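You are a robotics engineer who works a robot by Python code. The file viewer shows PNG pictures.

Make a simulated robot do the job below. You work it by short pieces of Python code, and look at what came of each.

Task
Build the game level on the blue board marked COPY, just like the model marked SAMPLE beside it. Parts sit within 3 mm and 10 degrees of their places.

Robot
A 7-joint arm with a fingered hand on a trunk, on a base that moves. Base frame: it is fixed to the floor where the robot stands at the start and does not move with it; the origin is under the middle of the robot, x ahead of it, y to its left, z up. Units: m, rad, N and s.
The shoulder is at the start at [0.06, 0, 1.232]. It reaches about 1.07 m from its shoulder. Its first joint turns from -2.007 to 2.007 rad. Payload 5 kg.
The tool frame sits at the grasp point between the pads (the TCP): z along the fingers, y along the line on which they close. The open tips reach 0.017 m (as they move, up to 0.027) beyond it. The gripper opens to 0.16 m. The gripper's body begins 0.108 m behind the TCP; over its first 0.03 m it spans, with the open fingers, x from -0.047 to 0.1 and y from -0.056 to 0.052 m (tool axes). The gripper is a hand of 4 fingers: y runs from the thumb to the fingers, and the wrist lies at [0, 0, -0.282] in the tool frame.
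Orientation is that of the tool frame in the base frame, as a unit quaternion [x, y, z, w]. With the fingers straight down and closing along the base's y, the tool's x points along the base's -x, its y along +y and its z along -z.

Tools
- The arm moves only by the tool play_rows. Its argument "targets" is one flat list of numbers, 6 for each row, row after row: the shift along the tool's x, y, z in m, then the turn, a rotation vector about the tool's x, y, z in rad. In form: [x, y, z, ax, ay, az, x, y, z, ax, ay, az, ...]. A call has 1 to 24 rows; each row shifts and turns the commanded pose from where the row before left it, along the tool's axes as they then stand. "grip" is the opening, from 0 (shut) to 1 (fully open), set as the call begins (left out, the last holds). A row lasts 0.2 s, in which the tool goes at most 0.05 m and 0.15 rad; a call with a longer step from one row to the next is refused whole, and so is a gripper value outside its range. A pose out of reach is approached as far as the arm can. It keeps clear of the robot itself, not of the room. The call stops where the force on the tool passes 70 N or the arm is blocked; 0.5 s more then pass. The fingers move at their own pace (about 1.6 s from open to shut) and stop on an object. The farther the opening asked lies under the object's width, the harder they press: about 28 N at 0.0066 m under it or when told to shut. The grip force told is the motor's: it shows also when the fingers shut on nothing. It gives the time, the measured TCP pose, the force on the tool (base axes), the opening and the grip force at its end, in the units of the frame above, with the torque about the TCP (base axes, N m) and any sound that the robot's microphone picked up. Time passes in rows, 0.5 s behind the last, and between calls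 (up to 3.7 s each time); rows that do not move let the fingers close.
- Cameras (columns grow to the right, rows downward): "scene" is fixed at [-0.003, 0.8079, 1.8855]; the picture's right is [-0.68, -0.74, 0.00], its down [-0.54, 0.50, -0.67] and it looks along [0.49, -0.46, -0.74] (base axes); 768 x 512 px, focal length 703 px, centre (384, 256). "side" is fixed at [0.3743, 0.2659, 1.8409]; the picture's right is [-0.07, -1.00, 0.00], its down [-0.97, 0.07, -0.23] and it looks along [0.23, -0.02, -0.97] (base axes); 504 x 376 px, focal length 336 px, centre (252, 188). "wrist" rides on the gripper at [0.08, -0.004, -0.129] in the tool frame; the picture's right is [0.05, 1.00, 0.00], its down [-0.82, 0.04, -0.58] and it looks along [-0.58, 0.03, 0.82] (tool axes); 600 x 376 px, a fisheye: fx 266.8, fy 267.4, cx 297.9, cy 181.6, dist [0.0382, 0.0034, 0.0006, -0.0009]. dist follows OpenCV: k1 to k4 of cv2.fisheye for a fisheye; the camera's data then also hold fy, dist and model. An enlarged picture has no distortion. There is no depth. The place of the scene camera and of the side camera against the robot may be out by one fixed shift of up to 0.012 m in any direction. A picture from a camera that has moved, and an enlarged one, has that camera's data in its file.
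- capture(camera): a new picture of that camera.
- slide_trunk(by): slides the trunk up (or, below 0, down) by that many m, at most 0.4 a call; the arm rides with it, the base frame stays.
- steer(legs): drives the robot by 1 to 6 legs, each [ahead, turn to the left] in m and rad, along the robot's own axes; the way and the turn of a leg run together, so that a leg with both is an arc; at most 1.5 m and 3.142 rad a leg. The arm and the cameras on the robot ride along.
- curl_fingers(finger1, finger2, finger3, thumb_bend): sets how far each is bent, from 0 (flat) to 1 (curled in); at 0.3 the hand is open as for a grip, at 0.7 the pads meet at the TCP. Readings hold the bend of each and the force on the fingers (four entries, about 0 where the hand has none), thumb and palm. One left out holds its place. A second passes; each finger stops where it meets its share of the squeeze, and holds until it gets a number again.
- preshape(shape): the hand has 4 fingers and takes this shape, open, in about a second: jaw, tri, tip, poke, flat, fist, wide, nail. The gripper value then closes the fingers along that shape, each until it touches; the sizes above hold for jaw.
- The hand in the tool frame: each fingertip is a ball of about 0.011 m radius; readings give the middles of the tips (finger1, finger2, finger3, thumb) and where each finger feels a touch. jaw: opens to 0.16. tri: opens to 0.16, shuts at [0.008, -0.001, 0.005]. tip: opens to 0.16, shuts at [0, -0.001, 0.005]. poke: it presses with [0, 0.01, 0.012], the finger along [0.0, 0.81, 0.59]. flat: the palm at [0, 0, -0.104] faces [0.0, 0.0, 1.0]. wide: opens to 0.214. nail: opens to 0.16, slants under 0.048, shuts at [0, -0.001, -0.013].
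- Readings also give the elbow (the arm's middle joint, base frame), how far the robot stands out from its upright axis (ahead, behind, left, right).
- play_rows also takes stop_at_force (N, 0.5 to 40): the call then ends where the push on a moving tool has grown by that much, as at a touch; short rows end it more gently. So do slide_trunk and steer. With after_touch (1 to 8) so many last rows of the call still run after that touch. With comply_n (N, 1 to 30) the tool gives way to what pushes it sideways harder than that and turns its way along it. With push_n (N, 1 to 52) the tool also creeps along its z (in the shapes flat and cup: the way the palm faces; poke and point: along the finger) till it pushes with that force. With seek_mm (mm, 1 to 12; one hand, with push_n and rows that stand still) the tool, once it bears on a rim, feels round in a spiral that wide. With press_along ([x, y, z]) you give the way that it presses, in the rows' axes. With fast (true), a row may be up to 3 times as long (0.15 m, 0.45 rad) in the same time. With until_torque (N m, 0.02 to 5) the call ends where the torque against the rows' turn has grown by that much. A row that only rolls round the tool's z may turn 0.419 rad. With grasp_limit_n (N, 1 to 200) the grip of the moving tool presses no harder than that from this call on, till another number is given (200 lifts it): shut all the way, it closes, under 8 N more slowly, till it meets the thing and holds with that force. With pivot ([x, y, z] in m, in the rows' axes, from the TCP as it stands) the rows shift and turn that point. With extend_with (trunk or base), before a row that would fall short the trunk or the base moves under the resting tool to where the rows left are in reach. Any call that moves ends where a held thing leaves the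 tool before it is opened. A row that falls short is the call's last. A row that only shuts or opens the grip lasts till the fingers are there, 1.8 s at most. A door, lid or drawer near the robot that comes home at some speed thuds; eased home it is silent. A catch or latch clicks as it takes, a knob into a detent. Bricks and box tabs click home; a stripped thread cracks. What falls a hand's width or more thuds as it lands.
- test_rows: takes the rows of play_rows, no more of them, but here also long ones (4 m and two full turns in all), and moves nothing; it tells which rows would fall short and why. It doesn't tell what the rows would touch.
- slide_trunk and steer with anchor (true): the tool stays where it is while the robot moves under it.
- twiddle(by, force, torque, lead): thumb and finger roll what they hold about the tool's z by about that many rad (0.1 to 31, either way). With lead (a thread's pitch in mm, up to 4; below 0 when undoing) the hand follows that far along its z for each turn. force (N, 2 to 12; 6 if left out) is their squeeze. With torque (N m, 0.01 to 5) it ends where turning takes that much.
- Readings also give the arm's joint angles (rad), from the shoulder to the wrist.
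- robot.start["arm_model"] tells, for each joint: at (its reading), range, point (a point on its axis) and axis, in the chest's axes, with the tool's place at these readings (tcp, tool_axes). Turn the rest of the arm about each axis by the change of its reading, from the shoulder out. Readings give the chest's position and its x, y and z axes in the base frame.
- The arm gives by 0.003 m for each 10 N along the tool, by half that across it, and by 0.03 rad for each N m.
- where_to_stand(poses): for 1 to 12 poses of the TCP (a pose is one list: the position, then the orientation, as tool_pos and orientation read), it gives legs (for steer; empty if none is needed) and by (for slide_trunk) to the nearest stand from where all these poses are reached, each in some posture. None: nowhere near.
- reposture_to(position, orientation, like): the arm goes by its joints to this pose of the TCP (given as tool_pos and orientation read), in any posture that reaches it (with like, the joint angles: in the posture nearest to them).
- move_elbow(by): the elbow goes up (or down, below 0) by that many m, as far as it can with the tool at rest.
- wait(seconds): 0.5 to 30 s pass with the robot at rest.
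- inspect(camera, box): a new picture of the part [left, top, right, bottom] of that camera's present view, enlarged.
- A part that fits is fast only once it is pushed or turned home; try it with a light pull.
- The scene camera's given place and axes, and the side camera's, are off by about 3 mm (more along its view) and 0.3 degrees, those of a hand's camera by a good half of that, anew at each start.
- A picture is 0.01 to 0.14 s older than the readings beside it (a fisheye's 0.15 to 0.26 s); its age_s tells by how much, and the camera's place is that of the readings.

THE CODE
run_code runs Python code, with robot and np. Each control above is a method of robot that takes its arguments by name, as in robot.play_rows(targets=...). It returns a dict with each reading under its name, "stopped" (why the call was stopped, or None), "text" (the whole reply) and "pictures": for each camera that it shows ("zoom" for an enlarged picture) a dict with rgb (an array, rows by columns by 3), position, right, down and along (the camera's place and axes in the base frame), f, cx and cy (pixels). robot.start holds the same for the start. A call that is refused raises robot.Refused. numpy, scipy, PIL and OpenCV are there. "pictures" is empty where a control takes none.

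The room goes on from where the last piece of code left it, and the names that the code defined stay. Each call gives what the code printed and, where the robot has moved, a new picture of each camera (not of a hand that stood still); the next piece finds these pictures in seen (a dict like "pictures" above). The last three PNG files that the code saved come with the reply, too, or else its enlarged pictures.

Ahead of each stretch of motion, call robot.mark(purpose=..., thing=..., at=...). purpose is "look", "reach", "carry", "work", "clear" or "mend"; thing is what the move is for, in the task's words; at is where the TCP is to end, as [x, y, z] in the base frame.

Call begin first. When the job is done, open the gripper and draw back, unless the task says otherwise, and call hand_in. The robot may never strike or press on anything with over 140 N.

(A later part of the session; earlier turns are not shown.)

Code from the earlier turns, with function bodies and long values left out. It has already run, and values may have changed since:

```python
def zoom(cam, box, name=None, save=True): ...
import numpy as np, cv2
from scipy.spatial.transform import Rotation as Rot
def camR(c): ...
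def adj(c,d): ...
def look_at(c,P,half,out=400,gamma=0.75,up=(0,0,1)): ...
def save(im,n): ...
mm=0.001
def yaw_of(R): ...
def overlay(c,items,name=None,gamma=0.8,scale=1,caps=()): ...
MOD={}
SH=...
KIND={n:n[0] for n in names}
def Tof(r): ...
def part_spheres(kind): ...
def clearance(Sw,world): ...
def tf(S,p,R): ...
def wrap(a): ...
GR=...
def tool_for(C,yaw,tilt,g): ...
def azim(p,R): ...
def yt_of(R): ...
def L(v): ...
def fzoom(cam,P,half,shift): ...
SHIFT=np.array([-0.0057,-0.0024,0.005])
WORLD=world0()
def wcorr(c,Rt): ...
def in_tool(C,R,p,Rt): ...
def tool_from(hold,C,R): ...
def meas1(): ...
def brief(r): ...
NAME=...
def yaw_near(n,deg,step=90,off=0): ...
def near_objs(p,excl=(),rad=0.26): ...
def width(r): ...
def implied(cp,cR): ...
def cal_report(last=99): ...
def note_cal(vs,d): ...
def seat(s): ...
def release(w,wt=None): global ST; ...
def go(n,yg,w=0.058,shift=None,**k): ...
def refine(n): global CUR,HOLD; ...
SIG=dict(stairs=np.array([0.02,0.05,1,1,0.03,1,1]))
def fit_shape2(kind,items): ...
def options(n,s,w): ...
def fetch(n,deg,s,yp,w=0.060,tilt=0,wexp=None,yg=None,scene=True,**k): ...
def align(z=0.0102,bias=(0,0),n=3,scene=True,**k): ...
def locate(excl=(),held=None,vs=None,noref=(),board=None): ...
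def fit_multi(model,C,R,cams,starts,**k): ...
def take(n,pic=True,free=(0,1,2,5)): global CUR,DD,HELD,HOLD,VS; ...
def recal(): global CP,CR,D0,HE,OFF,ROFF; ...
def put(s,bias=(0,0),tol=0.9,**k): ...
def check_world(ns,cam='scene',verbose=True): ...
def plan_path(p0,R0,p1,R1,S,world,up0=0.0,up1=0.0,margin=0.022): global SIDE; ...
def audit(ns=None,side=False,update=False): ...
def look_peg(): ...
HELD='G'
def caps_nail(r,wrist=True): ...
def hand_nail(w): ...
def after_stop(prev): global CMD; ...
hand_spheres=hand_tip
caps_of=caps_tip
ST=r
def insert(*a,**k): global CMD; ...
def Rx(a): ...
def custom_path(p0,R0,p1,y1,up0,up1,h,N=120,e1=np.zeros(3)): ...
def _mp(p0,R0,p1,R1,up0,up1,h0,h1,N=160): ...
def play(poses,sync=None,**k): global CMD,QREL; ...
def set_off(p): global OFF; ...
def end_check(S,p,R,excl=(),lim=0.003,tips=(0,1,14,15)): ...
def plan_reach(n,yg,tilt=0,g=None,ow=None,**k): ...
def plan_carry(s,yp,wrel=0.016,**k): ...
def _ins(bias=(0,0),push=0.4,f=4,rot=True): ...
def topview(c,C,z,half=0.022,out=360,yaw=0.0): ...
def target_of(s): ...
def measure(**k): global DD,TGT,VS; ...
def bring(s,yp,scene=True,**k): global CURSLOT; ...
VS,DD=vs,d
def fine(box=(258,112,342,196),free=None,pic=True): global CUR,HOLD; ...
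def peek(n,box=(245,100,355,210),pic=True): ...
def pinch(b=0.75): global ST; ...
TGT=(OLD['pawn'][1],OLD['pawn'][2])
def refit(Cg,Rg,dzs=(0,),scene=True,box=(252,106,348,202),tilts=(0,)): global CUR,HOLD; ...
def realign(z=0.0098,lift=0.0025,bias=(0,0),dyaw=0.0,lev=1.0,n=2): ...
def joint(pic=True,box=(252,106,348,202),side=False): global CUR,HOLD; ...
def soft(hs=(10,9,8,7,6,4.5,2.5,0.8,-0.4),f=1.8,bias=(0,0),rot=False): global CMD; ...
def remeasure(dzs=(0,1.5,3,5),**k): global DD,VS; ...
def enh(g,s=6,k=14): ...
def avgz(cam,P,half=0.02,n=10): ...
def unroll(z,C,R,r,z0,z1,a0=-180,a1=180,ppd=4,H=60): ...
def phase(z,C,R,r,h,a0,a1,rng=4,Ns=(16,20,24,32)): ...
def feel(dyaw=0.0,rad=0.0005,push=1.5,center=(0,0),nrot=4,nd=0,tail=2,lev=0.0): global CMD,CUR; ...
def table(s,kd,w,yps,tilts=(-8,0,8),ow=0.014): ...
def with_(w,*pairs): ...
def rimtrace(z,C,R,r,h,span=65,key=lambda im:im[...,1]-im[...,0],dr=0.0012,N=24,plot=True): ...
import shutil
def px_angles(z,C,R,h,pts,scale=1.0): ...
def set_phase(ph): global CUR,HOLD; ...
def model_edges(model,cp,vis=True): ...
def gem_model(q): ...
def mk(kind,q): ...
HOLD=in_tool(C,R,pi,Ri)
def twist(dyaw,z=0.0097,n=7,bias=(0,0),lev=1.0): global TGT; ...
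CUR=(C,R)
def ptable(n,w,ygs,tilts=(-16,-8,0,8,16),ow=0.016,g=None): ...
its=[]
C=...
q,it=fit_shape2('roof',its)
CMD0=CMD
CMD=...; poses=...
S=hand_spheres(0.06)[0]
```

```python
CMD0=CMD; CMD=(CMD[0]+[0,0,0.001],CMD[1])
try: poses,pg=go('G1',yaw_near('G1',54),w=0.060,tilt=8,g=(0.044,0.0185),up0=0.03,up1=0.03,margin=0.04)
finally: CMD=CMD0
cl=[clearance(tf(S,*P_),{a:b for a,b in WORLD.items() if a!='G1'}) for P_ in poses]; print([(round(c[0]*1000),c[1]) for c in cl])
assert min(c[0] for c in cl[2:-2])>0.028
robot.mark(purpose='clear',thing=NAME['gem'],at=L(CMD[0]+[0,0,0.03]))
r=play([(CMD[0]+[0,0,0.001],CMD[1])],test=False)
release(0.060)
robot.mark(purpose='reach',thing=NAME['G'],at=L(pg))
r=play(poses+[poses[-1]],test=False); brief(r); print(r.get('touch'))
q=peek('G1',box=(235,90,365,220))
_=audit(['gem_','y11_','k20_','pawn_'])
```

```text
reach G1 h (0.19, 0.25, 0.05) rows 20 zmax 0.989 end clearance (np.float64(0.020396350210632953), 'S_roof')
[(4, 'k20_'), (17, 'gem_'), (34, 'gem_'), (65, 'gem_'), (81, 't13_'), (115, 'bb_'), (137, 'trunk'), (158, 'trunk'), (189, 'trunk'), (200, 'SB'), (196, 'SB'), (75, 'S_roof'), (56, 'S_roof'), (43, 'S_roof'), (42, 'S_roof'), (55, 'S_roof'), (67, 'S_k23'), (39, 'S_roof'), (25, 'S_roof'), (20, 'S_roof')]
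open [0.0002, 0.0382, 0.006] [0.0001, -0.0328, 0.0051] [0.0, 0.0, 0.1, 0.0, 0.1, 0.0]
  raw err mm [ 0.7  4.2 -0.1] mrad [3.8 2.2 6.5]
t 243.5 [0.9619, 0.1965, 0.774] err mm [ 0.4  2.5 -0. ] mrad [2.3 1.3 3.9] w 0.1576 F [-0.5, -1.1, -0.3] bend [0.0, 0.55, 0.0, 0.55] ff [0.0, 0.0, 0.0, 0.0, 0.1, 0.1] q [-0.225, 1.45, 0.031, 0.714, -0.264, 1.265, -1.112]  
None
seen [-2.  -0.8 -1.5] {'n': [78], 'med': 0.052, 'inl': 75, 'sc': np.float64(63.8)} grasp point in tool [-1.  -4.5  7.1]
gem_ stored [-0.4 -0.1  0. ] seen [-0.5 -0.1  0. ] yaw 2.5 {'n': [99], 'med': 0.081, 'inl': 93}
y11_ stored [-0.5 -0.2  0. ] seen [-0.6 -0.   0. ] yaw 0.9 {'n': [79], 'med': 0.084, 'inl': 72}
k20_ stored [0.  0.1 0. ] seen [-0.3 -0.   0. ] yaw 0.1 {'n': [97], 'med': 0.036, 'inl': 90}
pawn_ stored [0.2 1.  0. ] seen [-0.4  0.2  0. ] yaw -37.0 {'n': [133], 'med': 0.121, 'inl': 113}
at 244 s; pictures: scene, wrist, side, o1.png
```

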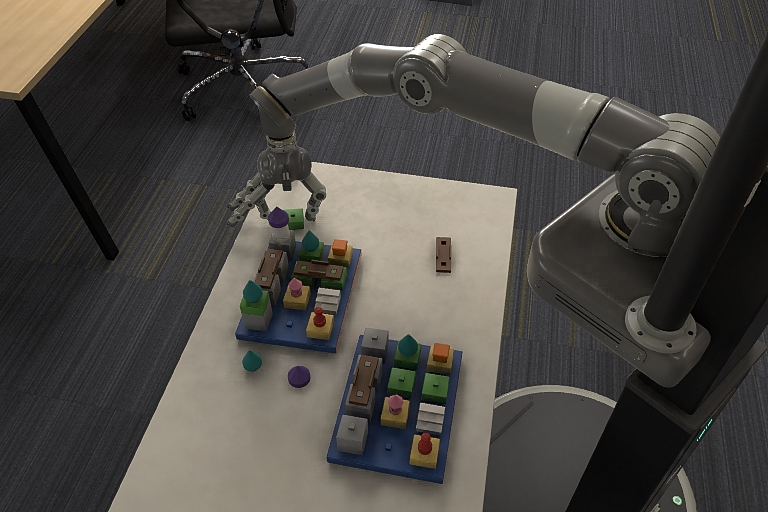

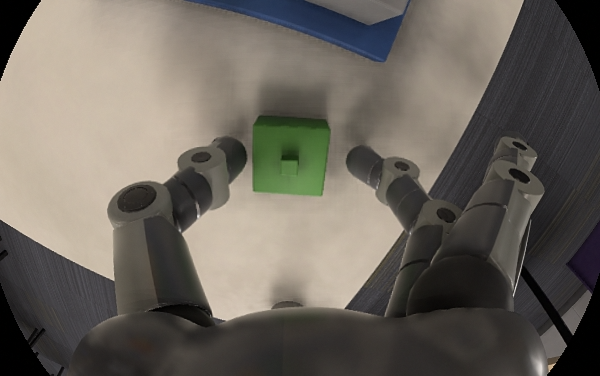

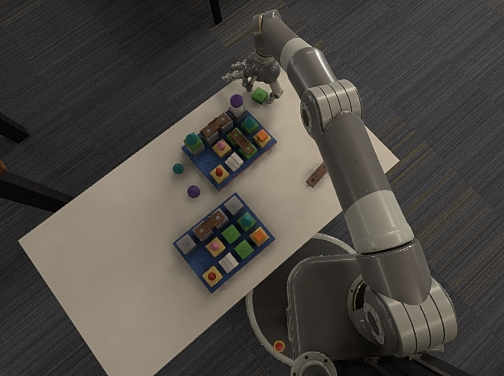

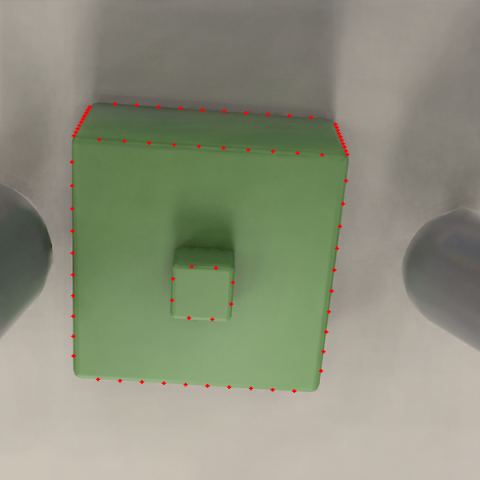

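```python
r=pinch(); assert abs(width(r)-0.040)<0.005 and r['finger forces'][1]>2,width(r)
info=take('G1'); assert info['inl']>40
CURSLOT='g20'
poses,pe=plan_carry('g20',36,target=target_of('g20'),up0=0.035,margin=0.04)
S=np.vstack([hand_spheres(0.044)[0],tf(part_spheres(HELD),*HOLD)])
cl=[clearance(tf(S,*P_),WORLD) for P_ in poses]; print([(round(c[0]*1000),c[1]) for c in cl])
assert min(c[0] for c in cl[2:-4])>0.025
robot.mark(purpose='carry',thing=NAME[HELD],at=L(pe))
r=play(poses+[poses[-1]]*3,test=False); brief(r); assert not r['stopped']
measure(scene=True)
```

```text
t 244.4 [0.9621, 0.1967, 0.7743] err mm [0.6 2.7 0.3] mrad [ 0.  -0.   7.8] w 0.1469 F [0.16, 0.08, 0.18] bend [0.0, 0.59, 0.0, 0.61] ff [0.0, 3.2, 0.1, 0.0, 3.2, 0.0] q [-0.225, 1.449, 0.031, 0.717, -0.262, 1.26, -1.11]  
[0.0004, 0.0324, 0.0047] [-0.0008, -0.0307, 0.0043] [None, [0.0, 0.0246, 0.0053], None, [-0.0007, -0.0195, 0.0034]]
moved [ 0.5  3.9 -0.4] [0. 0. 1.] {'n': [70], 'med': 0.056, 'inl': 64, 'sc': np.float64(51.5)} hold [-2.6  0.6 23.7]
carry g20 yaw 36.5 h (0.25, 0.1, 0.1) rows 20 zmax 0.965 seat clearance (np.float64(0.012310165507967999), 'k20_', np.int64(0))
  end (np.float64(0.018081351867698214), 'k20_', np.int64(0))
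[(23, 'S_roof'), (34, 'S_roof'), (59, 'S_roof'), (52, 'S_roof'), (41, 'S_roof'), (45, 'S_roof'), (45, 'S_roof'), (42, 'S_roof'), (60, 'S_roof'), (91, 'S_roof'), (169, 'SB'), (162, 'CB'), (94, 't13_'), (82, 't13_'), (70, 'bb_'), (55, 'bb_'), (42, 'bb_'), (26, 'k20_'), (10, 'k20_'), (4, 'k20_')]
  raw err mm [-0.2 -0.1  0.1] mrad [4.  7.1 2.2]
t 249.1 [0.4524, 0.4551, 0.856] err mm [-0.1 -0.1  0. ] mrad [2.4 4.2 1.3] w 0.1462 F [0.0, -0.08, -0.34] bend [0.0, 0.59, 0.0, 0.62] ff [0.0, 3.9, 0.1, 0.0, 3.9, 0.1] q [-1.073, 0.745, 0.063, 2.037, 0.209, 0.354, 0.106]  
starts [(791, 1123), (794, 1125), (793, 1121), (791, 1126), (791, 1124)]
cam [ 0.6  1.2  0.4 -3.4  2.4 -1.6] 794 1125 0.17
 support k20_ [0.44 0.12 0.  ] 3 {'n': [40], 'med': 0.096, 'inl': 45}
slip [-0.   1.6  0.3] [-17.  -1.   0.] hold [-2.7  2.2 24. ]
WRIST uvz [-1.37  1.36 11.57] rot [ 9.6  3.3 -2. ] {'n': [72], 'med': 0.025, 'inl': 70, 'sc': np.float64(59.9)}
SCENE uvz [-1.62  1.28 11.57] {'n': [84], 'med': 0.084, 'inl': 72}
at 249 s; pictures: scene, wrist, side, o1.png
```

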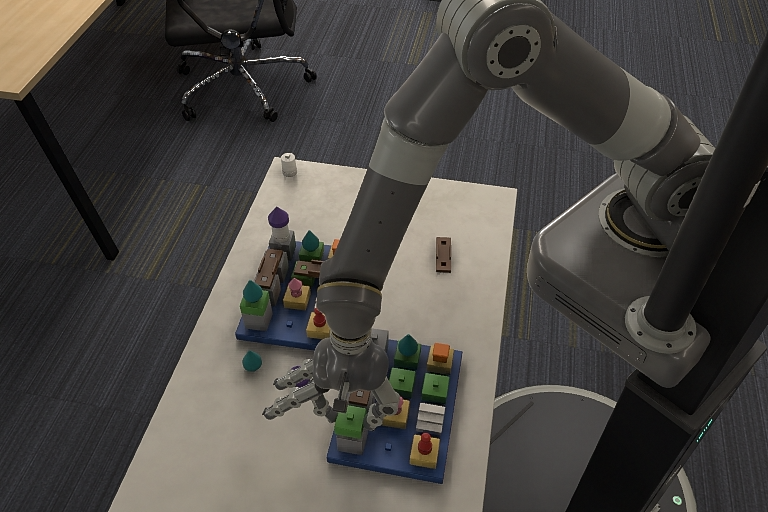

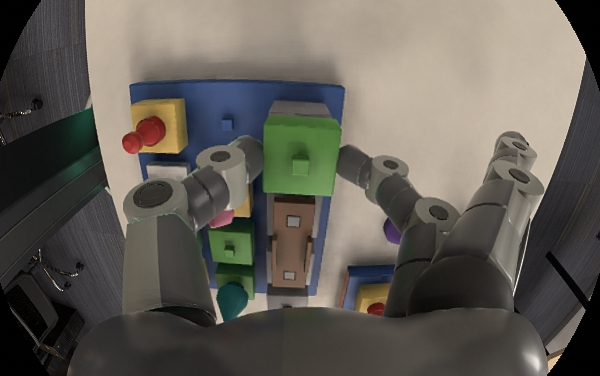

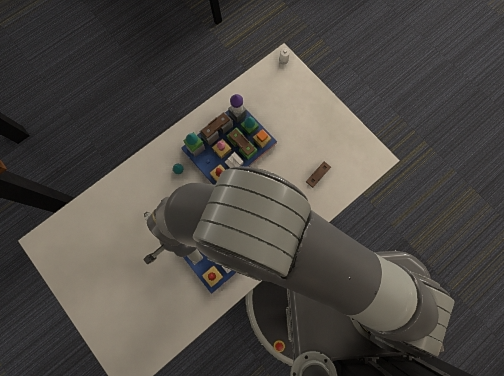

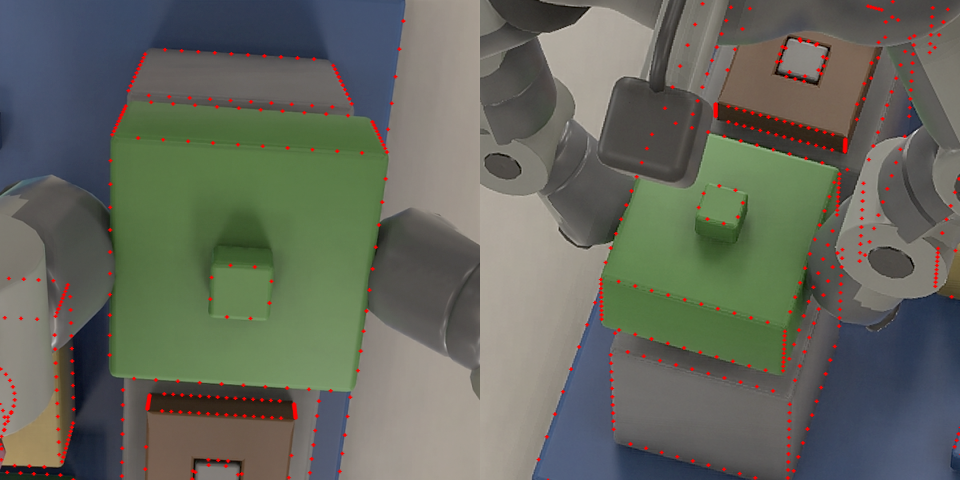

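```python
robot.mark(purpose='carry',thing=NAME[HELD],at=L(tool_from(HOLD,*TGT)[0]))
put('g20',bias=(-0.15,0),f=3)
```

```text
t 251.1 [0.4514, 0.4543, 0.8458] err mm [-0.9  0.7  1.8] mrad [ 0.1 -0.8  2.6] w 0.1462 F [-0.25, -0.17, -0.01] bend [0.0, 0.59, 0.0, 0.62] ff [0.0, 3.9, 0.1, 0.0, 4.1, 0.1] q [-1.084, 0.775, 0.056, 2.021, 0.208, 0.351, 0.113]  
starts [(729, 1052), (729, 1048), (427, 701), (733, 1051), (480, 737)]
cam [ 2.1  1.7  0.  -4.3  2.6 -1.7] 733 1051 0.169
 support k20_ [-0.41  0.2   0.  ] -5 {'n': [28], 'med': 0.061, 'inl': 34}
slip [-0.2 -0.1 -0. ] [ -1. -11.   1.] hold [-2.9  2.2 23.9]
WRIST uvz [-0.29  0.48 -0.21] rot [  3.7 -17.6   0.2] {'n': [71], 'med': 0.045, 'inl': 70, 'sc': np.float64(57.9)}
SEATED g20
at 251 s; pictures: scene, wrist, side, o1.png
```

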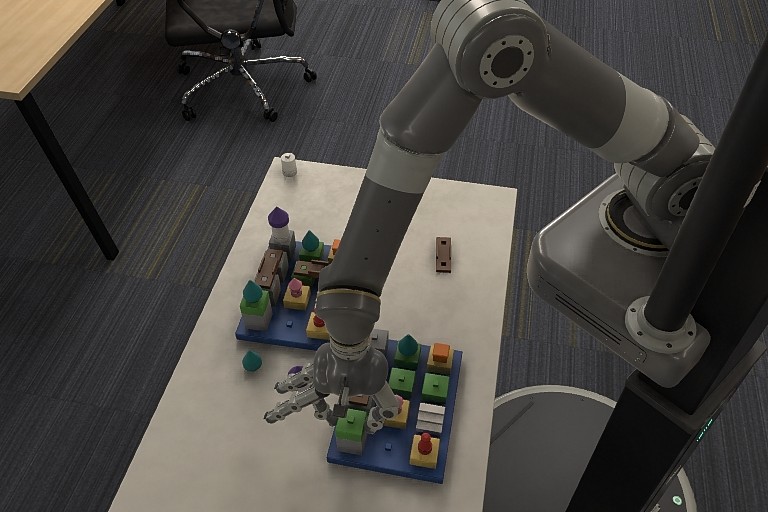

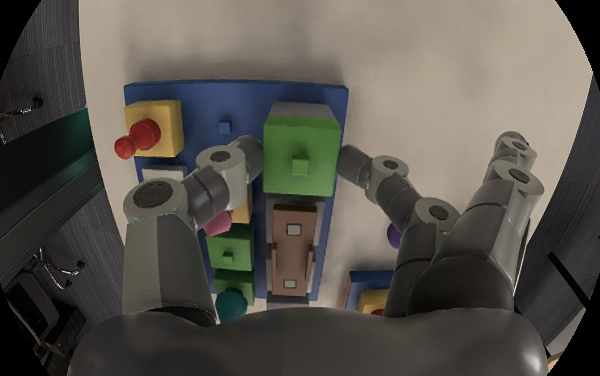

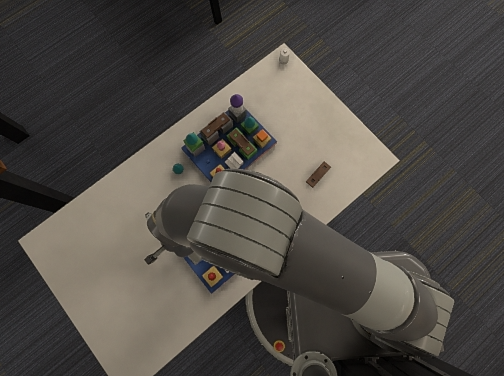

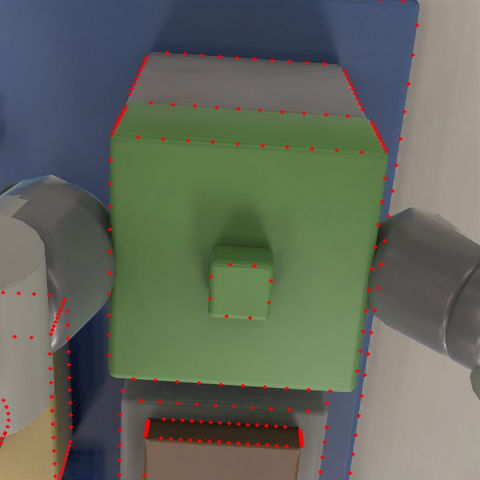

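```python
ptable('tree2',WORLD,np.arange(15,136,15),tilts=(-8,0,8),ow=0.024)
print('place'); table('t20','tree',WORLD,np.arange(-15,150,15),(0,))
```

```text
15.0 [' 18.3 S_g20 #47 0.698', '  7.3 S_g20 #47 0.675', ' -5.0 S_g20 #48 0.656'] q -31
  30.0 [' 17.3 roof  #16 0.689', '  9.9 S_t20 #66 0.675', ' -5.1 S_t20 #66 0.665'] q -15
  45.0 [' 19.0 roof  #16 0.680', '  5.3 S_t20 #66 0.675', '-15.8 S_t20 #66 0.675'] q -0
  60.0 [' 25.5 SB    #16 0.670', '  9.7 S_t20 #66 0.675', ' -5.5 S_t20 #66 0.685'] q 15
  75.0 [' 14.5 SB    #16 0.660', ' 13.2 SB    #17 0.675', '  9.4 S_t20 #52 0.694'] q 30
  90.0 ['  5.6 SB    #16 0.651', '  4.7 SB    #16 0.675', '  3.7 SB    #16 0.702'] q 44
 105.0 [' -0.4 SB    #16 0.644', ' -0.8 SB    #16 0.675', ' -6.6 S_g20 #24 0.709'] q 58
 120.0 [' -9.1 S_g20 #22 0.640', '-16.7 S_g20 #22 0.675', '-17.4 S_g20 #22 0.713'] q 73
 135.0 ['-17.4 S_g20 #22 0.638', '-16.9 S_g20 #22 0.675', '-15.9 S_g20 #22 0.715'] q 87
place
 -15.0 [' 10.7 g20_   0.497'] q -84
   0.0 [' 10.7 g20_   0.497'] q -69
  15.0 [' 12.4 g20_   0.497'] q -54
  30.0 [' 13.5 g20_   0.497'] q -39
  45.0 [' 13.3 g20_   0.497'] q -24
  60.0 [' 12.1 g20_   0.497'] q -9
  75.0 [' 10.4 g20_   0.497'] q 6
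  90.0 [' 10.9 g20_   0.497'] q 21
 105.0 [' 12.7 g20_   0.497'] q 36
 120.0 [' 13.8 g20_   0.497'] q 51
 135.0 [' 13.7 g20_   0.497'] q 66
at 251 s; pictures: none, as the robot has not moved
```

```python
ptable('tree2',WORLD,[54,57,60],tilts=(-10,-8),ow=0.024)
poses,pg=go('tree2',np.radians(57),w=0.058,tilt=-8,g=(0.036,0.017),up0=0.025,up1=0.03,margin=0.03)
S=hand_spheres(0.058)[0]; cl=[clearance(tf(S,*P_),{a:b for a,b in WORLD.items() if a!='tree2'}) for P_ in poses]; print([(round(c[0]*1000),c[1]) for c in cl])
assert min(c[0] for c in cl[2:])>0.017
release(0.058)
robot.mark(purpose='reach',thing=NAME['tree'],at=L(pg))
r=play(poses+[poses[-1]],test=False); brief(r); print(r.get('touch'))
def peek2(n,box=(240,100,350,210),free=(0,1,2)):
    p,Rt=Tof(ST); z=wcorr(zoom('wrist',list(box)),Rt); kd=KIND[n]; C0,R0=WORLD[n][1:]
    (C,R,info),sc=fit_multi(MOD[kd],C0,R0,[z],[Rt[:,0]*a*mm+Rt[:,1]*b*mm+np.array([0,0,c*mm]) for a in(0,2.5,-2.5) for b in(0,3,-3) for c in (0,-3)],free=free,rngs=(3,2,1.2,0.7),minv=1.2,caps=caps_of(ST))
    pi,Ri=implied(z['position'],camR(z)); q=in_tool(C+[0,0,GR[kd][1]],R,pi,Ri)[0]
    print('seen',((C-C0)*1000).round(1),info,'grasp point in tool',(q*1000).round(1),ST['fingertips']); overlay(z,[(MOD[kd],C,R)],'o1.png',gamma=0.6,scale=0.8); return q,C,R
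q,C,R=peek2('tree2')
_=audit(['g20_','k20_'])
```

```text
54.0 [' 22.3 roof  #16 0.674', ' 22.6 roof  #16 0.674'] q 2
  57.0 [' 23.9 roof  #16 0.671', ' 24.2 roof  #16 0.672'] q 5
  60.0 [' 25.6 roof  #16 0.669', ' 25.5 SB    #16 0.670'] q 8
reach tree2 h (0.07, 0.07, 0) rows 11 zmax 0.898 end clearance (np.float64(0.025022496912153823), 'roof')
[(4, 'g20_'), (17, 'g20_'), (33, 'g20_'), (42, 'g20_'), (56, 'bb_'), (79, 'bb_'), (54, 'roof'), (45, 'roof'), (37, 'SB'), (29, 'roof'), (25, 'roof')]
open [0.0, 0.041, 0.0055] [0.0002, -0.0428, 0.0039] [0.0, 0.0, 0.1, 0.0, 0.0, 0.1]
  raw err mm [-2.2  1.6  0.7] mrad [-1.4 -1.8  6.7]
t 254.7 [0.7054, 0.489, 0.7733] err mm [-1.3  1.   0.4] mrad [-0.9 -1.1  4. ] w 0.1584 F [0.4, -0.1, -0.1] bend [0.0, 0.55, 0.0, 0.55] ff [0.0, 0.0, 0.0, 0.0, 0.1, 0.0] q [-0.988, 1.192, -0.122, 1.297, -0.241, 0.752, -0.216]  
None
seen [-1.5 -2.5 -1.7] {'n': [57], 'med': 0.057, 'inl': 51, 'sc': np.float64(40.3)} grasp point in tool [-0.6 -2.6  8.1] [[0.03, 0.1257, -0.0172], [0.0, 0.041, 0.0055], [-0.03, 0.1269, -0.017], [0.0002, -0.0428, 0.0039]]
g20_ stored [-0.3  0.9  0. ] seen [-1. -0.  0.] yaw 0.0 {'n': [93], 'med': 0.058, 'inl': 83}
k20_ stored [0.  0.4 0. ] seen [-0.7  0.3  0. ] yaw -0.1 {'n': [58], 'med': 0.05, 'inl': 54}
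at 255 s; pictures: scene, wrist, side, o1.png
```

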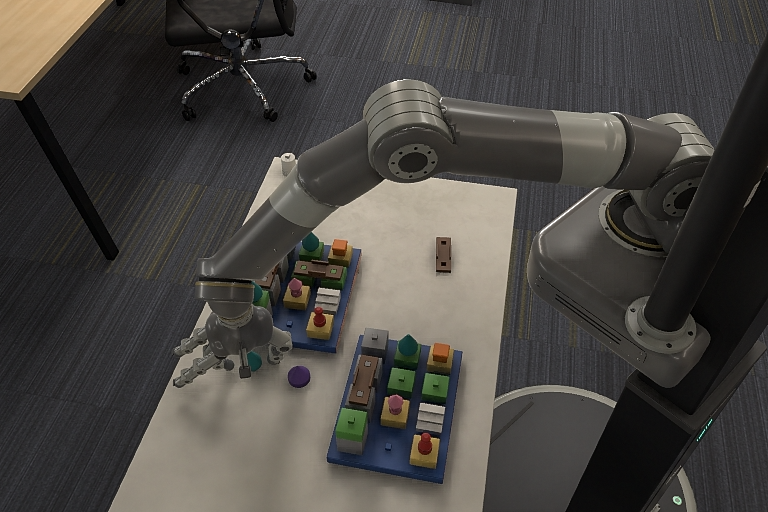

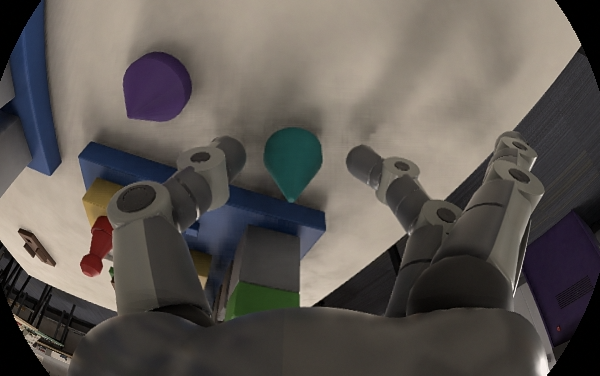

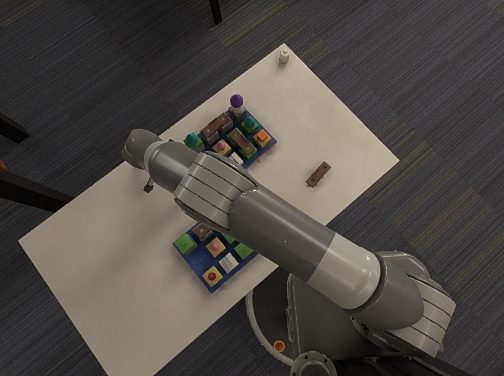

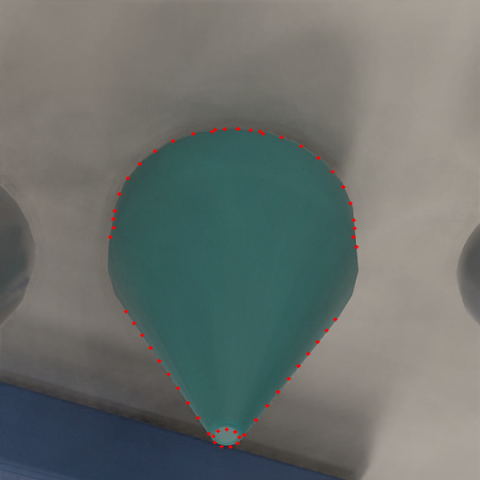

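```python
p1=CMD[0]+CMD[1][:,1]*(-0.0012)+[0,0,-0.0015]
robot.mark(purpose='reach',thing=NAME['tree'],at=L(p1))
r=play([(p1,CMD[1])],test=False); brief(r)
r=pinch(); WORLD['tree2']=(MOD['tree'],C,R)
info=take('tree2'); shutil.copy('o1.png','o2.png')
z=wcorr(zoom('wrist',[255,112,345,202]),Tof(ST)[1]); C,R=CUR
d=R.T@(z['position']-C); a0=np.degrees(np.arctan2(d[1],d[0]))
print(phase(z,C,R,0.01795,0.01076,a0-62,a0+62,rng=5))
ph=rimtrace(z,C,R,0.018,0.01076,span=62,key=lambda im:im[...,0],dr=0.0008)
yh=np.degrees(yt_of(Tof(ST)[1])[0]); print(yh,np.degrees(yaw_of(R)))
```

```text
t 255.2 [0.7063, 0.488, 0.7729] err mm [0.2 1.  1.5] mrad [ 1.2 -1.7  2.2] w 0.1584 F [0.0, -0.9, 0.1] bend [0.0, 0.55, 0.0, 0.55] ff [0.0, 0.0, 0.0, 0.0, 0.0, 0.0] q [-0.986, 1.192, -0.12, 1.302, -0.239, 0.745, -0.215]  
t 256.5 [0.7063, 0.4882, 0.7734] err mm [0.2 1.2 2. ] mrad [ 1.2 -1.7  2.2] w 0.1413 F [-0.1, -0.34, 0.28] bend [0.0, 0.61, 0.0, 0.64] ff [0.0, 3.0, 0.1, 0.1, 3.3, 0.1] q [-0.986, 1.19, -0.12, 1.302, -0.239, 0.745, -0.215]  
[0.0004, 0.0302, 0.0054] [0.0006, -0.0263, 0.0052] [None, [0.0005, 0.0213, 0.0053], None, [-0.0007, -0.0158, 0.0053]]
moved [2.1 3.2 1.9] [0. 0. 0.] {'n': [51], 'med': 0.092, 'inl': 49, 'sc': np.float64(34.9)} hold [ 1.7  1.9 22. ]
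[(16, 0.025, 0.4), (20, 0.026, 3.0), (24, 0.062, 0.4), (32, 0.01, 2.8)]
amp 0.064 phase 0.5 rms 0.040 r 18.07
57.28029259786178 0.0
at 256 s; pictures: scene, wrist, side, o2.png, o1.png
```

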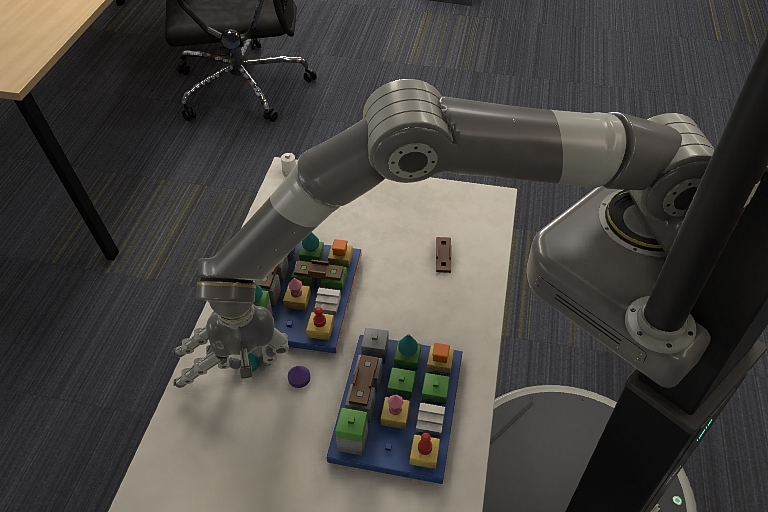

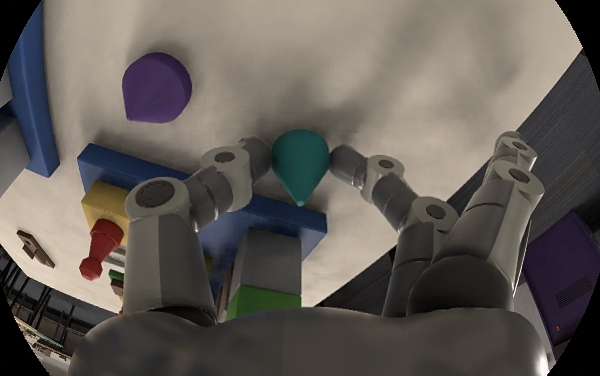

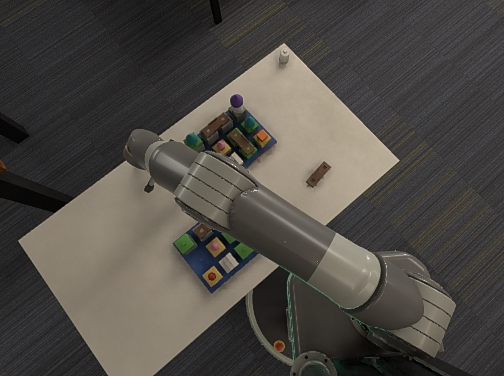

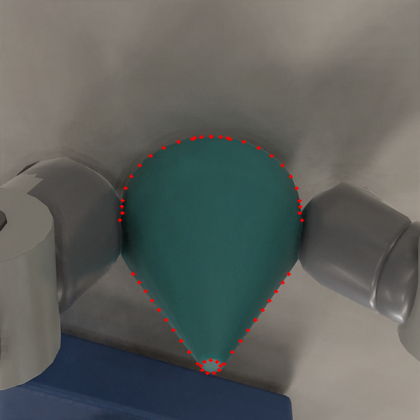

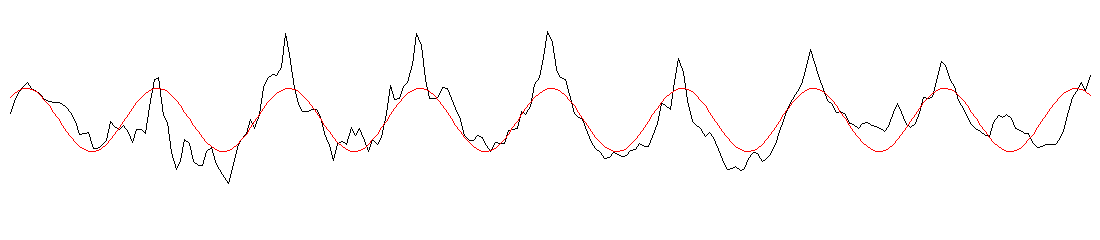

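```python
set_phase(0.4)
bring('t20',47.9,up0=0.03,margin=0.03)
joint()
print(np.degrees(yt_of(Tof(ST)[1])[0]),np.degrees(yaw_of(CUR[1])),np.degrees(yaw_of(WORLD['g20_'][2])))
```

```text
carry t20 yaw 47.9 h (0.04, 0.07, 0) rows 11 zmax 0.901 seat clearance (np.float64(0.007711233722043676), 'g20_', np.int64(0))
  end (np.float64(0.013510026978284392), 'g20_', np.int64(0))
  raw err mm [-0.2 -0.2  0.7] mrad [3.2 2.8 3.2]
t 259.4 [0.4506, 0.4561, 0.8787] err mm [-0.1 -0.1  0.4] mrad [1.9 1.7 1.9] w 0.141 F [0.36, -0.09, -0.49] bend [0.0, 0.61, 0.0, 0.64] ff [0.0, 3.4, 0.0, 0.0, 3.4, 0.1] q [-1.449, 0.752, -0.201, 1.932, -0.136, 0.614, 0.281]  
starts [(817, 1241), (769, 1261), (509, 825), (756, 1252), (688, 1067)]
cam [ 1.8  1.9  1.  -2.2  3.2 -2.5] 817 1241 0.188
 support g20_ [-0.34 -0.85  0.  ] 1 {'n': [60], 'med': 0.123, 'inl': 54}
slip [0.4 0.8 0.5] [13. -5. -2.] hold [ 2.1  2.8 22.6]
WRIST uvz [-0.94  1.73 11.72] rot [-18.1  -7.1   3.3] {'n': [49], 'med': 0.074, 'inl': 46, 'sc': np.float64(35.0)}
SCENE uvz [-1.45  1.68 11.72] {'n': [28], 'med': 0.149, 'inl': 25}
yaw   48 [0.45  0.457 0.879] vs cmd [-0.4  1.2  0.7] [-4.3  3.8  2. ] vs meas [-0.3  1.3  0.3] [-6.3  2.1  0.1]
  scene [ 0.28 -0.28  0.13] 50 56
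JOINT uvz [-0.88  1.76 11.58] rot [-17.9  -4.2   3.3] {'n': [46, 13], 'med': 0.066, 'inl': 56, 'sc': np.float64(43.6)} [np.float64(42.6), np.float64(42.7), np.float64(42.6), np.float64(43.6), np.float64(43.2)] hold [ 2.   2.8 22.7]
48.08536666722634 -8.860469470056287 -54.03184587506489
at 259 s; pictures: scene, wrist, side, o1.png
```

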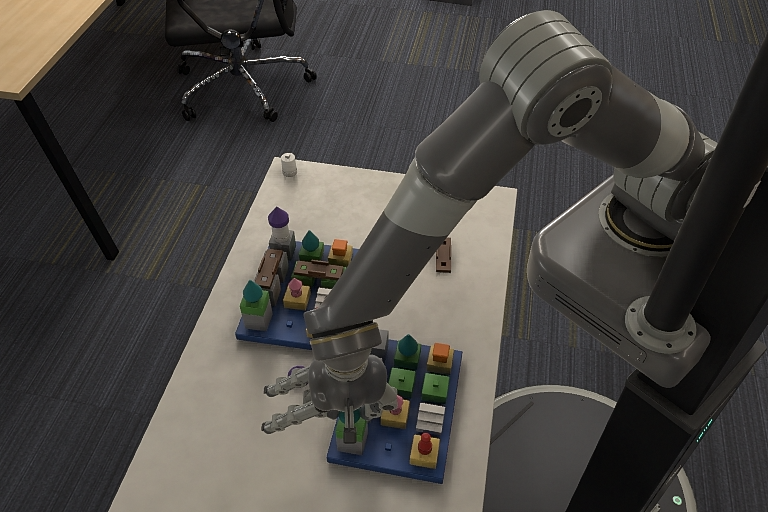

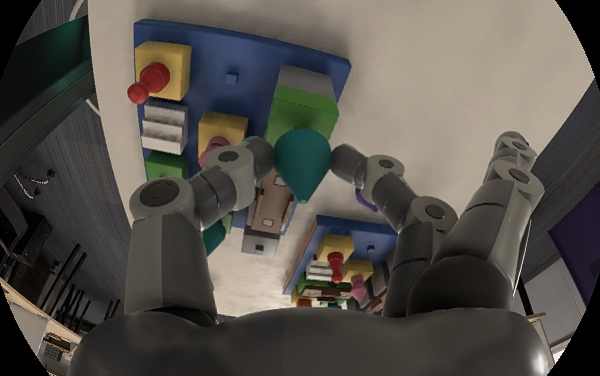

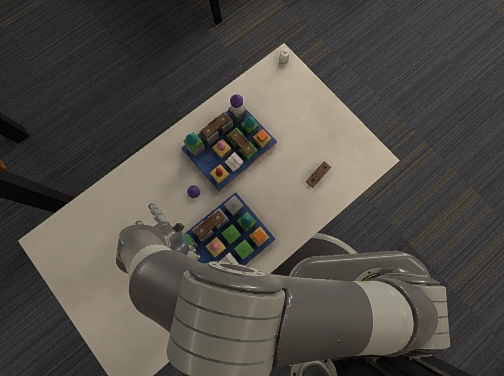

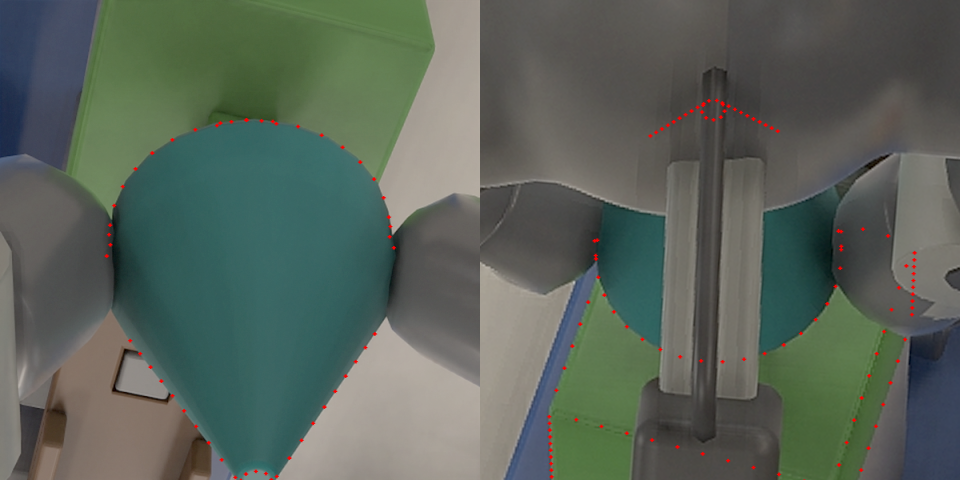

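```python
robot.mark(purpose='carry',thing=NAME['tree'],at=L(tool_from(HOLD,*TGT)[0]))
align(z=0.0098,n=2,scene=False)
joint(box=(250,112,352,214))
```

```text
t 260.5 [0.4496, 0.4543, 0.8777] err mm [0.  0.1 1.3] mrad [ 0.4 -4.1  2.7] w 0.141 F [0.17, 0.12, -0.29] bend [0.0, 0.61, 0.0, 0.64] ff [0.0, 3.4, 0.0, 0.1, 3.3, 0.1] q [-1.464, 0.747, -0.211, 1.955, -0.131, 0.574, 0.307]  
starts [(837, 1248), (834, 1257), (861, 1243), (839, 1256), (850, 1279)]
cam [ 0.6  2.  -0.1 -4.   4.4 -1.6] 861 1243 0.184
 support g20_ [-0.09 -0.08  0.  ] 4 {'n': [61], 'med': 0.144, 'inl': 56}
slip [ 0.1 -0.  -0.2] [ 1. -4. -0.] hold [ 2.1  2.7 22.5]
WRIST uvz [0.04 0.97 9.98] rot [ 1.7 -5.5  3.1] {'n': [50], 'med': 0.084, 'inl': 48, 'sc': np.float64(32.9)}
  scene [ 0.12 -0.27  0.08] 47 57
JOINT uvz [0.17 0.9  9.78] rot [-0.7 -4.   3.1] {'n': [52, 12], 'med': 0.095, 'inl': 55, 'sc': np.float64(38.4)} [np.float64(38.3), np.float64(38.4), np.float64(38.4), np.float64(38.2), np.float64(38.4)] hold [ 2.   2.7 22.7]
at 261 s; pictures: scene, wrist, side, o1.png
```

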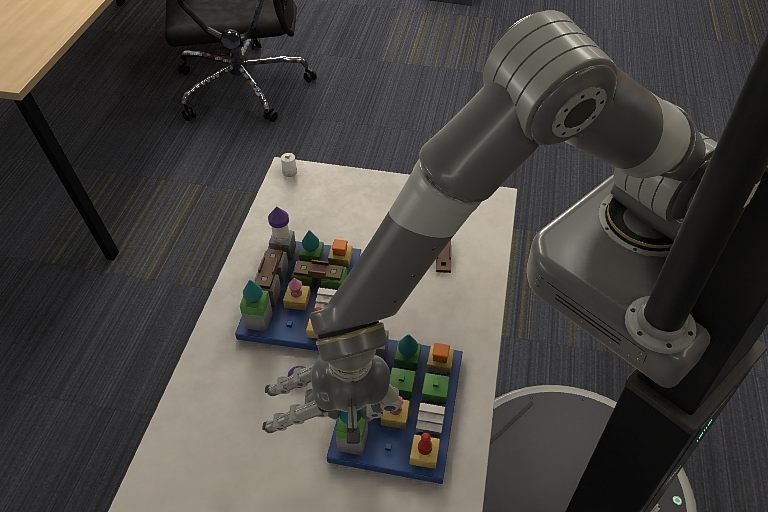

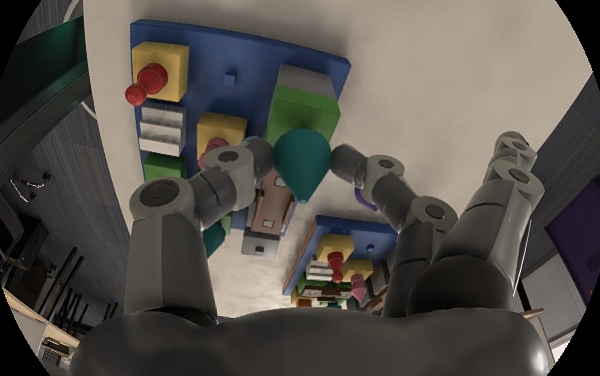

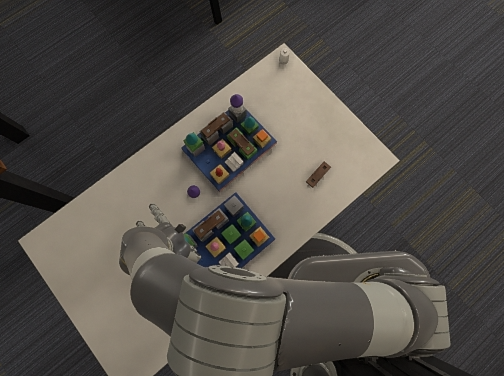

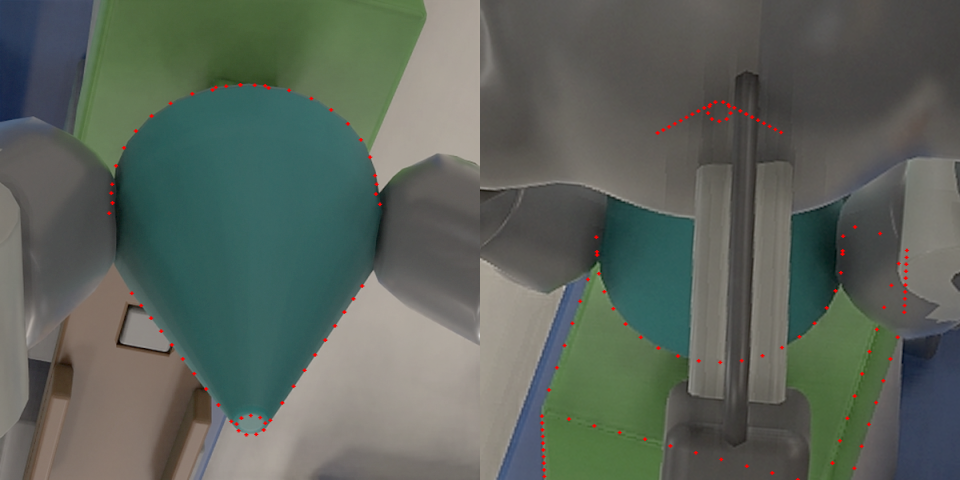

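```python
Rc=WORLD['CB'][2]
def sup_fit(n,box=(255,55,355,155),free=(0,1,2,5)):
    z=wcorr(zoom('wrist',list(box)),Tof(ST)[1]); c=adj(z,DD); caps=[(a+DD[:3],b) for a,b in caps_of(ST)]; m,C,R=WORLD[n]
    ob=list(near_objs(C,[n],0.15).values())+[(MOD[HELD],*CUR)]; al=C-c['position']; al/=np.linalg.norm(al)
    (C2,R2,info),sc=fit_multi(m,C,R,[c],[al*a*mm for a in (0,1,-1,2,-2)],free=free,caps=caps,others=ob,rngs=(1.0,0.7,0.5),minv=1.2)
    print(n,((C2-C)@Rc*1000).round(2),(Rot.from_matrix(R2@R.T).as_rotvec()@Rc*1000).round(1),info,sc)
    return c,(m,C2,R2)
c,o1=sup_fit('g20_'); c,o2=sup_fit('g20_',free=range(6)); c,o3=sup_fit('k20_')
save(np.hstack([overlay(c,[WORLD['g20_'],WORLD['k20_']],gamma=0.6,scale=1.2),overlay(c,[o1,o3],gamma=0.6,scale=1.2)]),'o1.png')
print(TGT[0],WORLD['g20_'][1],WORLD['k20_'][1])
```

```text
g20_ [-0.5  -0.19  1.18] [0.  0.  6.8] {'n': [67], 'med': 0.094, 'inl': 56, 'sc': np.float64(39.8)} [np.float64(39.6), np.float64(39.8), np.float64(39.7), np.float64(39.6), np.float64(39.8)]
g20_ [-0.56 -0.05  0.69] [ 6.7 11.4  4.2] {'n': [66], 'med': 0.061, 'inl': 61, 'sc': np.float64(48.3)} [np.float64(48.3), np.float64(48.2), np.float64(48.3), np.float64(48.1), np.float64(48.3)]
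k20_ [-0.33 -0.21 -0.16] [ 0.   0.  -0.1] {'n': [43], 'med': 0.038, 'inl': 41, 'sc': np.float64(36.8)} [np.float64(36.6), np.float64(36.6), np.float64(36.7), np.float64(36.6), np.float64(36.8)]
[0.452  0.4569 0.8446] [0.452  0.4569 0.8208] [0.4527 0.4566 0.7728]
at 261 s; pictures: o1.png
```

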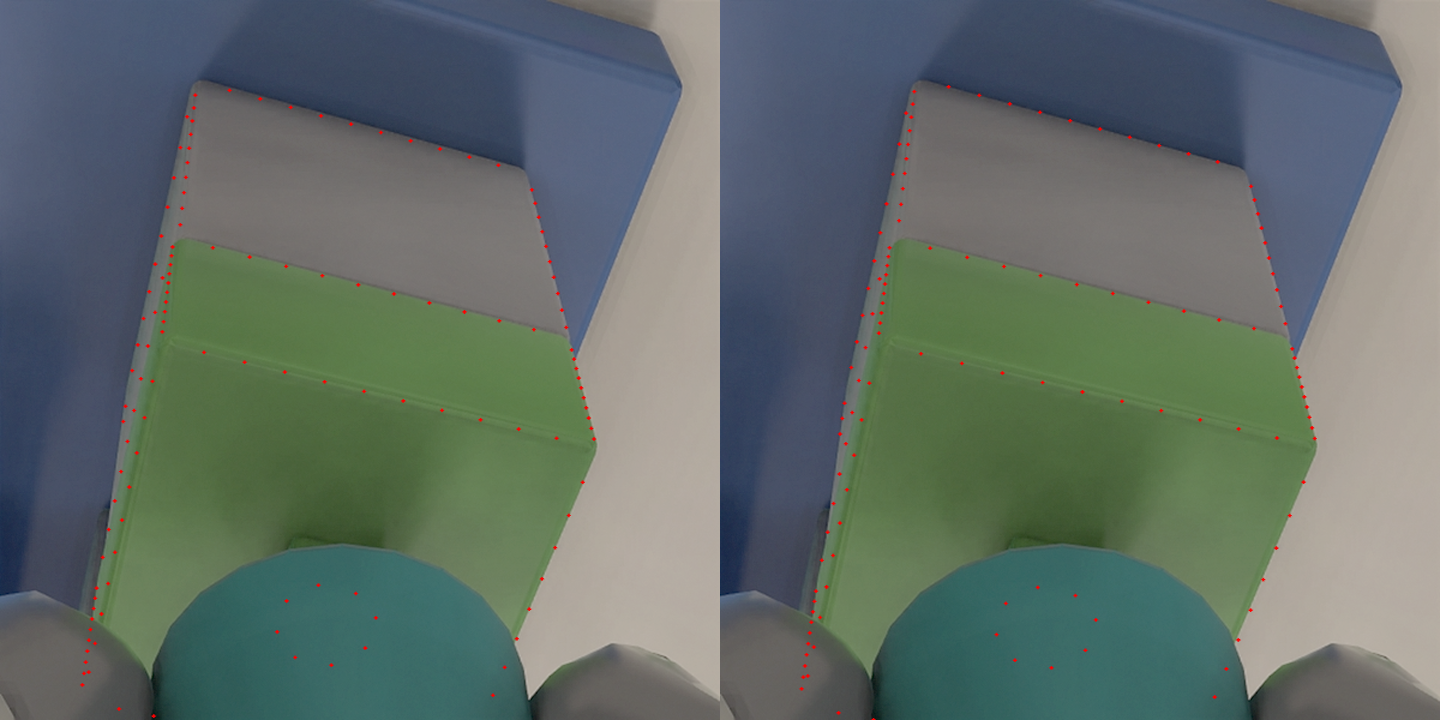

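```python
r=soft(hs=(9.3,8.5,7.8,7.1,6.3,5.2,3.6,2,0.6,-0.3),f=1.5,bias=(-0.1,0.05))
BOX=(250,112,352,214)
measure(scene=False); joint(box=BOX)
```

```text
STOPPED stopped in row 5: the force on the tool changed by as much as was asked; the commanded pose now lies on the row's line, as far along as the tool got
t 262.1 [0.4488, 0.4548, 0.8742] err mm [0.1 0.9 1.3] mrad [-2.2 -5.2  2.6] w 0.1406 F [0.0, 0.1, 1.4] bend [0.0, 0.61, 0.0, 0.65] ff [0.0, 3.3, 0.1, 0.1, 3.2, 0.1] q [-1.466, 0.752, -0.209, 1.953, -0.129, 0.571, 0.311] stopped in row 5: the force on the tool changed by as much as was asked; the commanded pose now lies on the row's line, as far along as the tool got 
went down 3.5 of 9.8 [-0.0001, 0.0289, 0.0063] [-0.0001, -0.0244, 0.0048]
starts [(873, 1252), (839, 1252), (656, 1015), (850, 1246), (671, 1101)]
cam [ 1.9  2.   0.5 -1.4  5.5 -2.3] 873 1252 0.18
 support g20_ [-0.07 -0.02  0.  ] 2 {'n': [64], 'med': 0.115, 'inl': 61}
slip [-0.7 -0.2 -0.6] [  4. -46.  -1.] hold [ 1.3  2.4 22.1]
WRIST uvz [-0.47  0.11  8.24] rot [  4.2 -50.5   3.1] {'n': [43], 'med': 0.06, 'inl': 43, 'sc': np.float64(34.2)}
  scene [ 0.04 -0.19 -0.1 ] 42 52
JOINT uvz [-0.45 -0.    8.1 ] rot [  1.  -48.1   3.1] {'n': [52, 14], 'med': 0.098, 'inl': 60, 'sc': np.float64(40.9)} [np.float64(40.5), np.float64(40.5), np.float64(40.4), np.float64(40.1), np.float64(40.9)] hold [ 1.3  2.3 22.2]
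at 262 s; pictures: scene, wrist, side, o1.png
```

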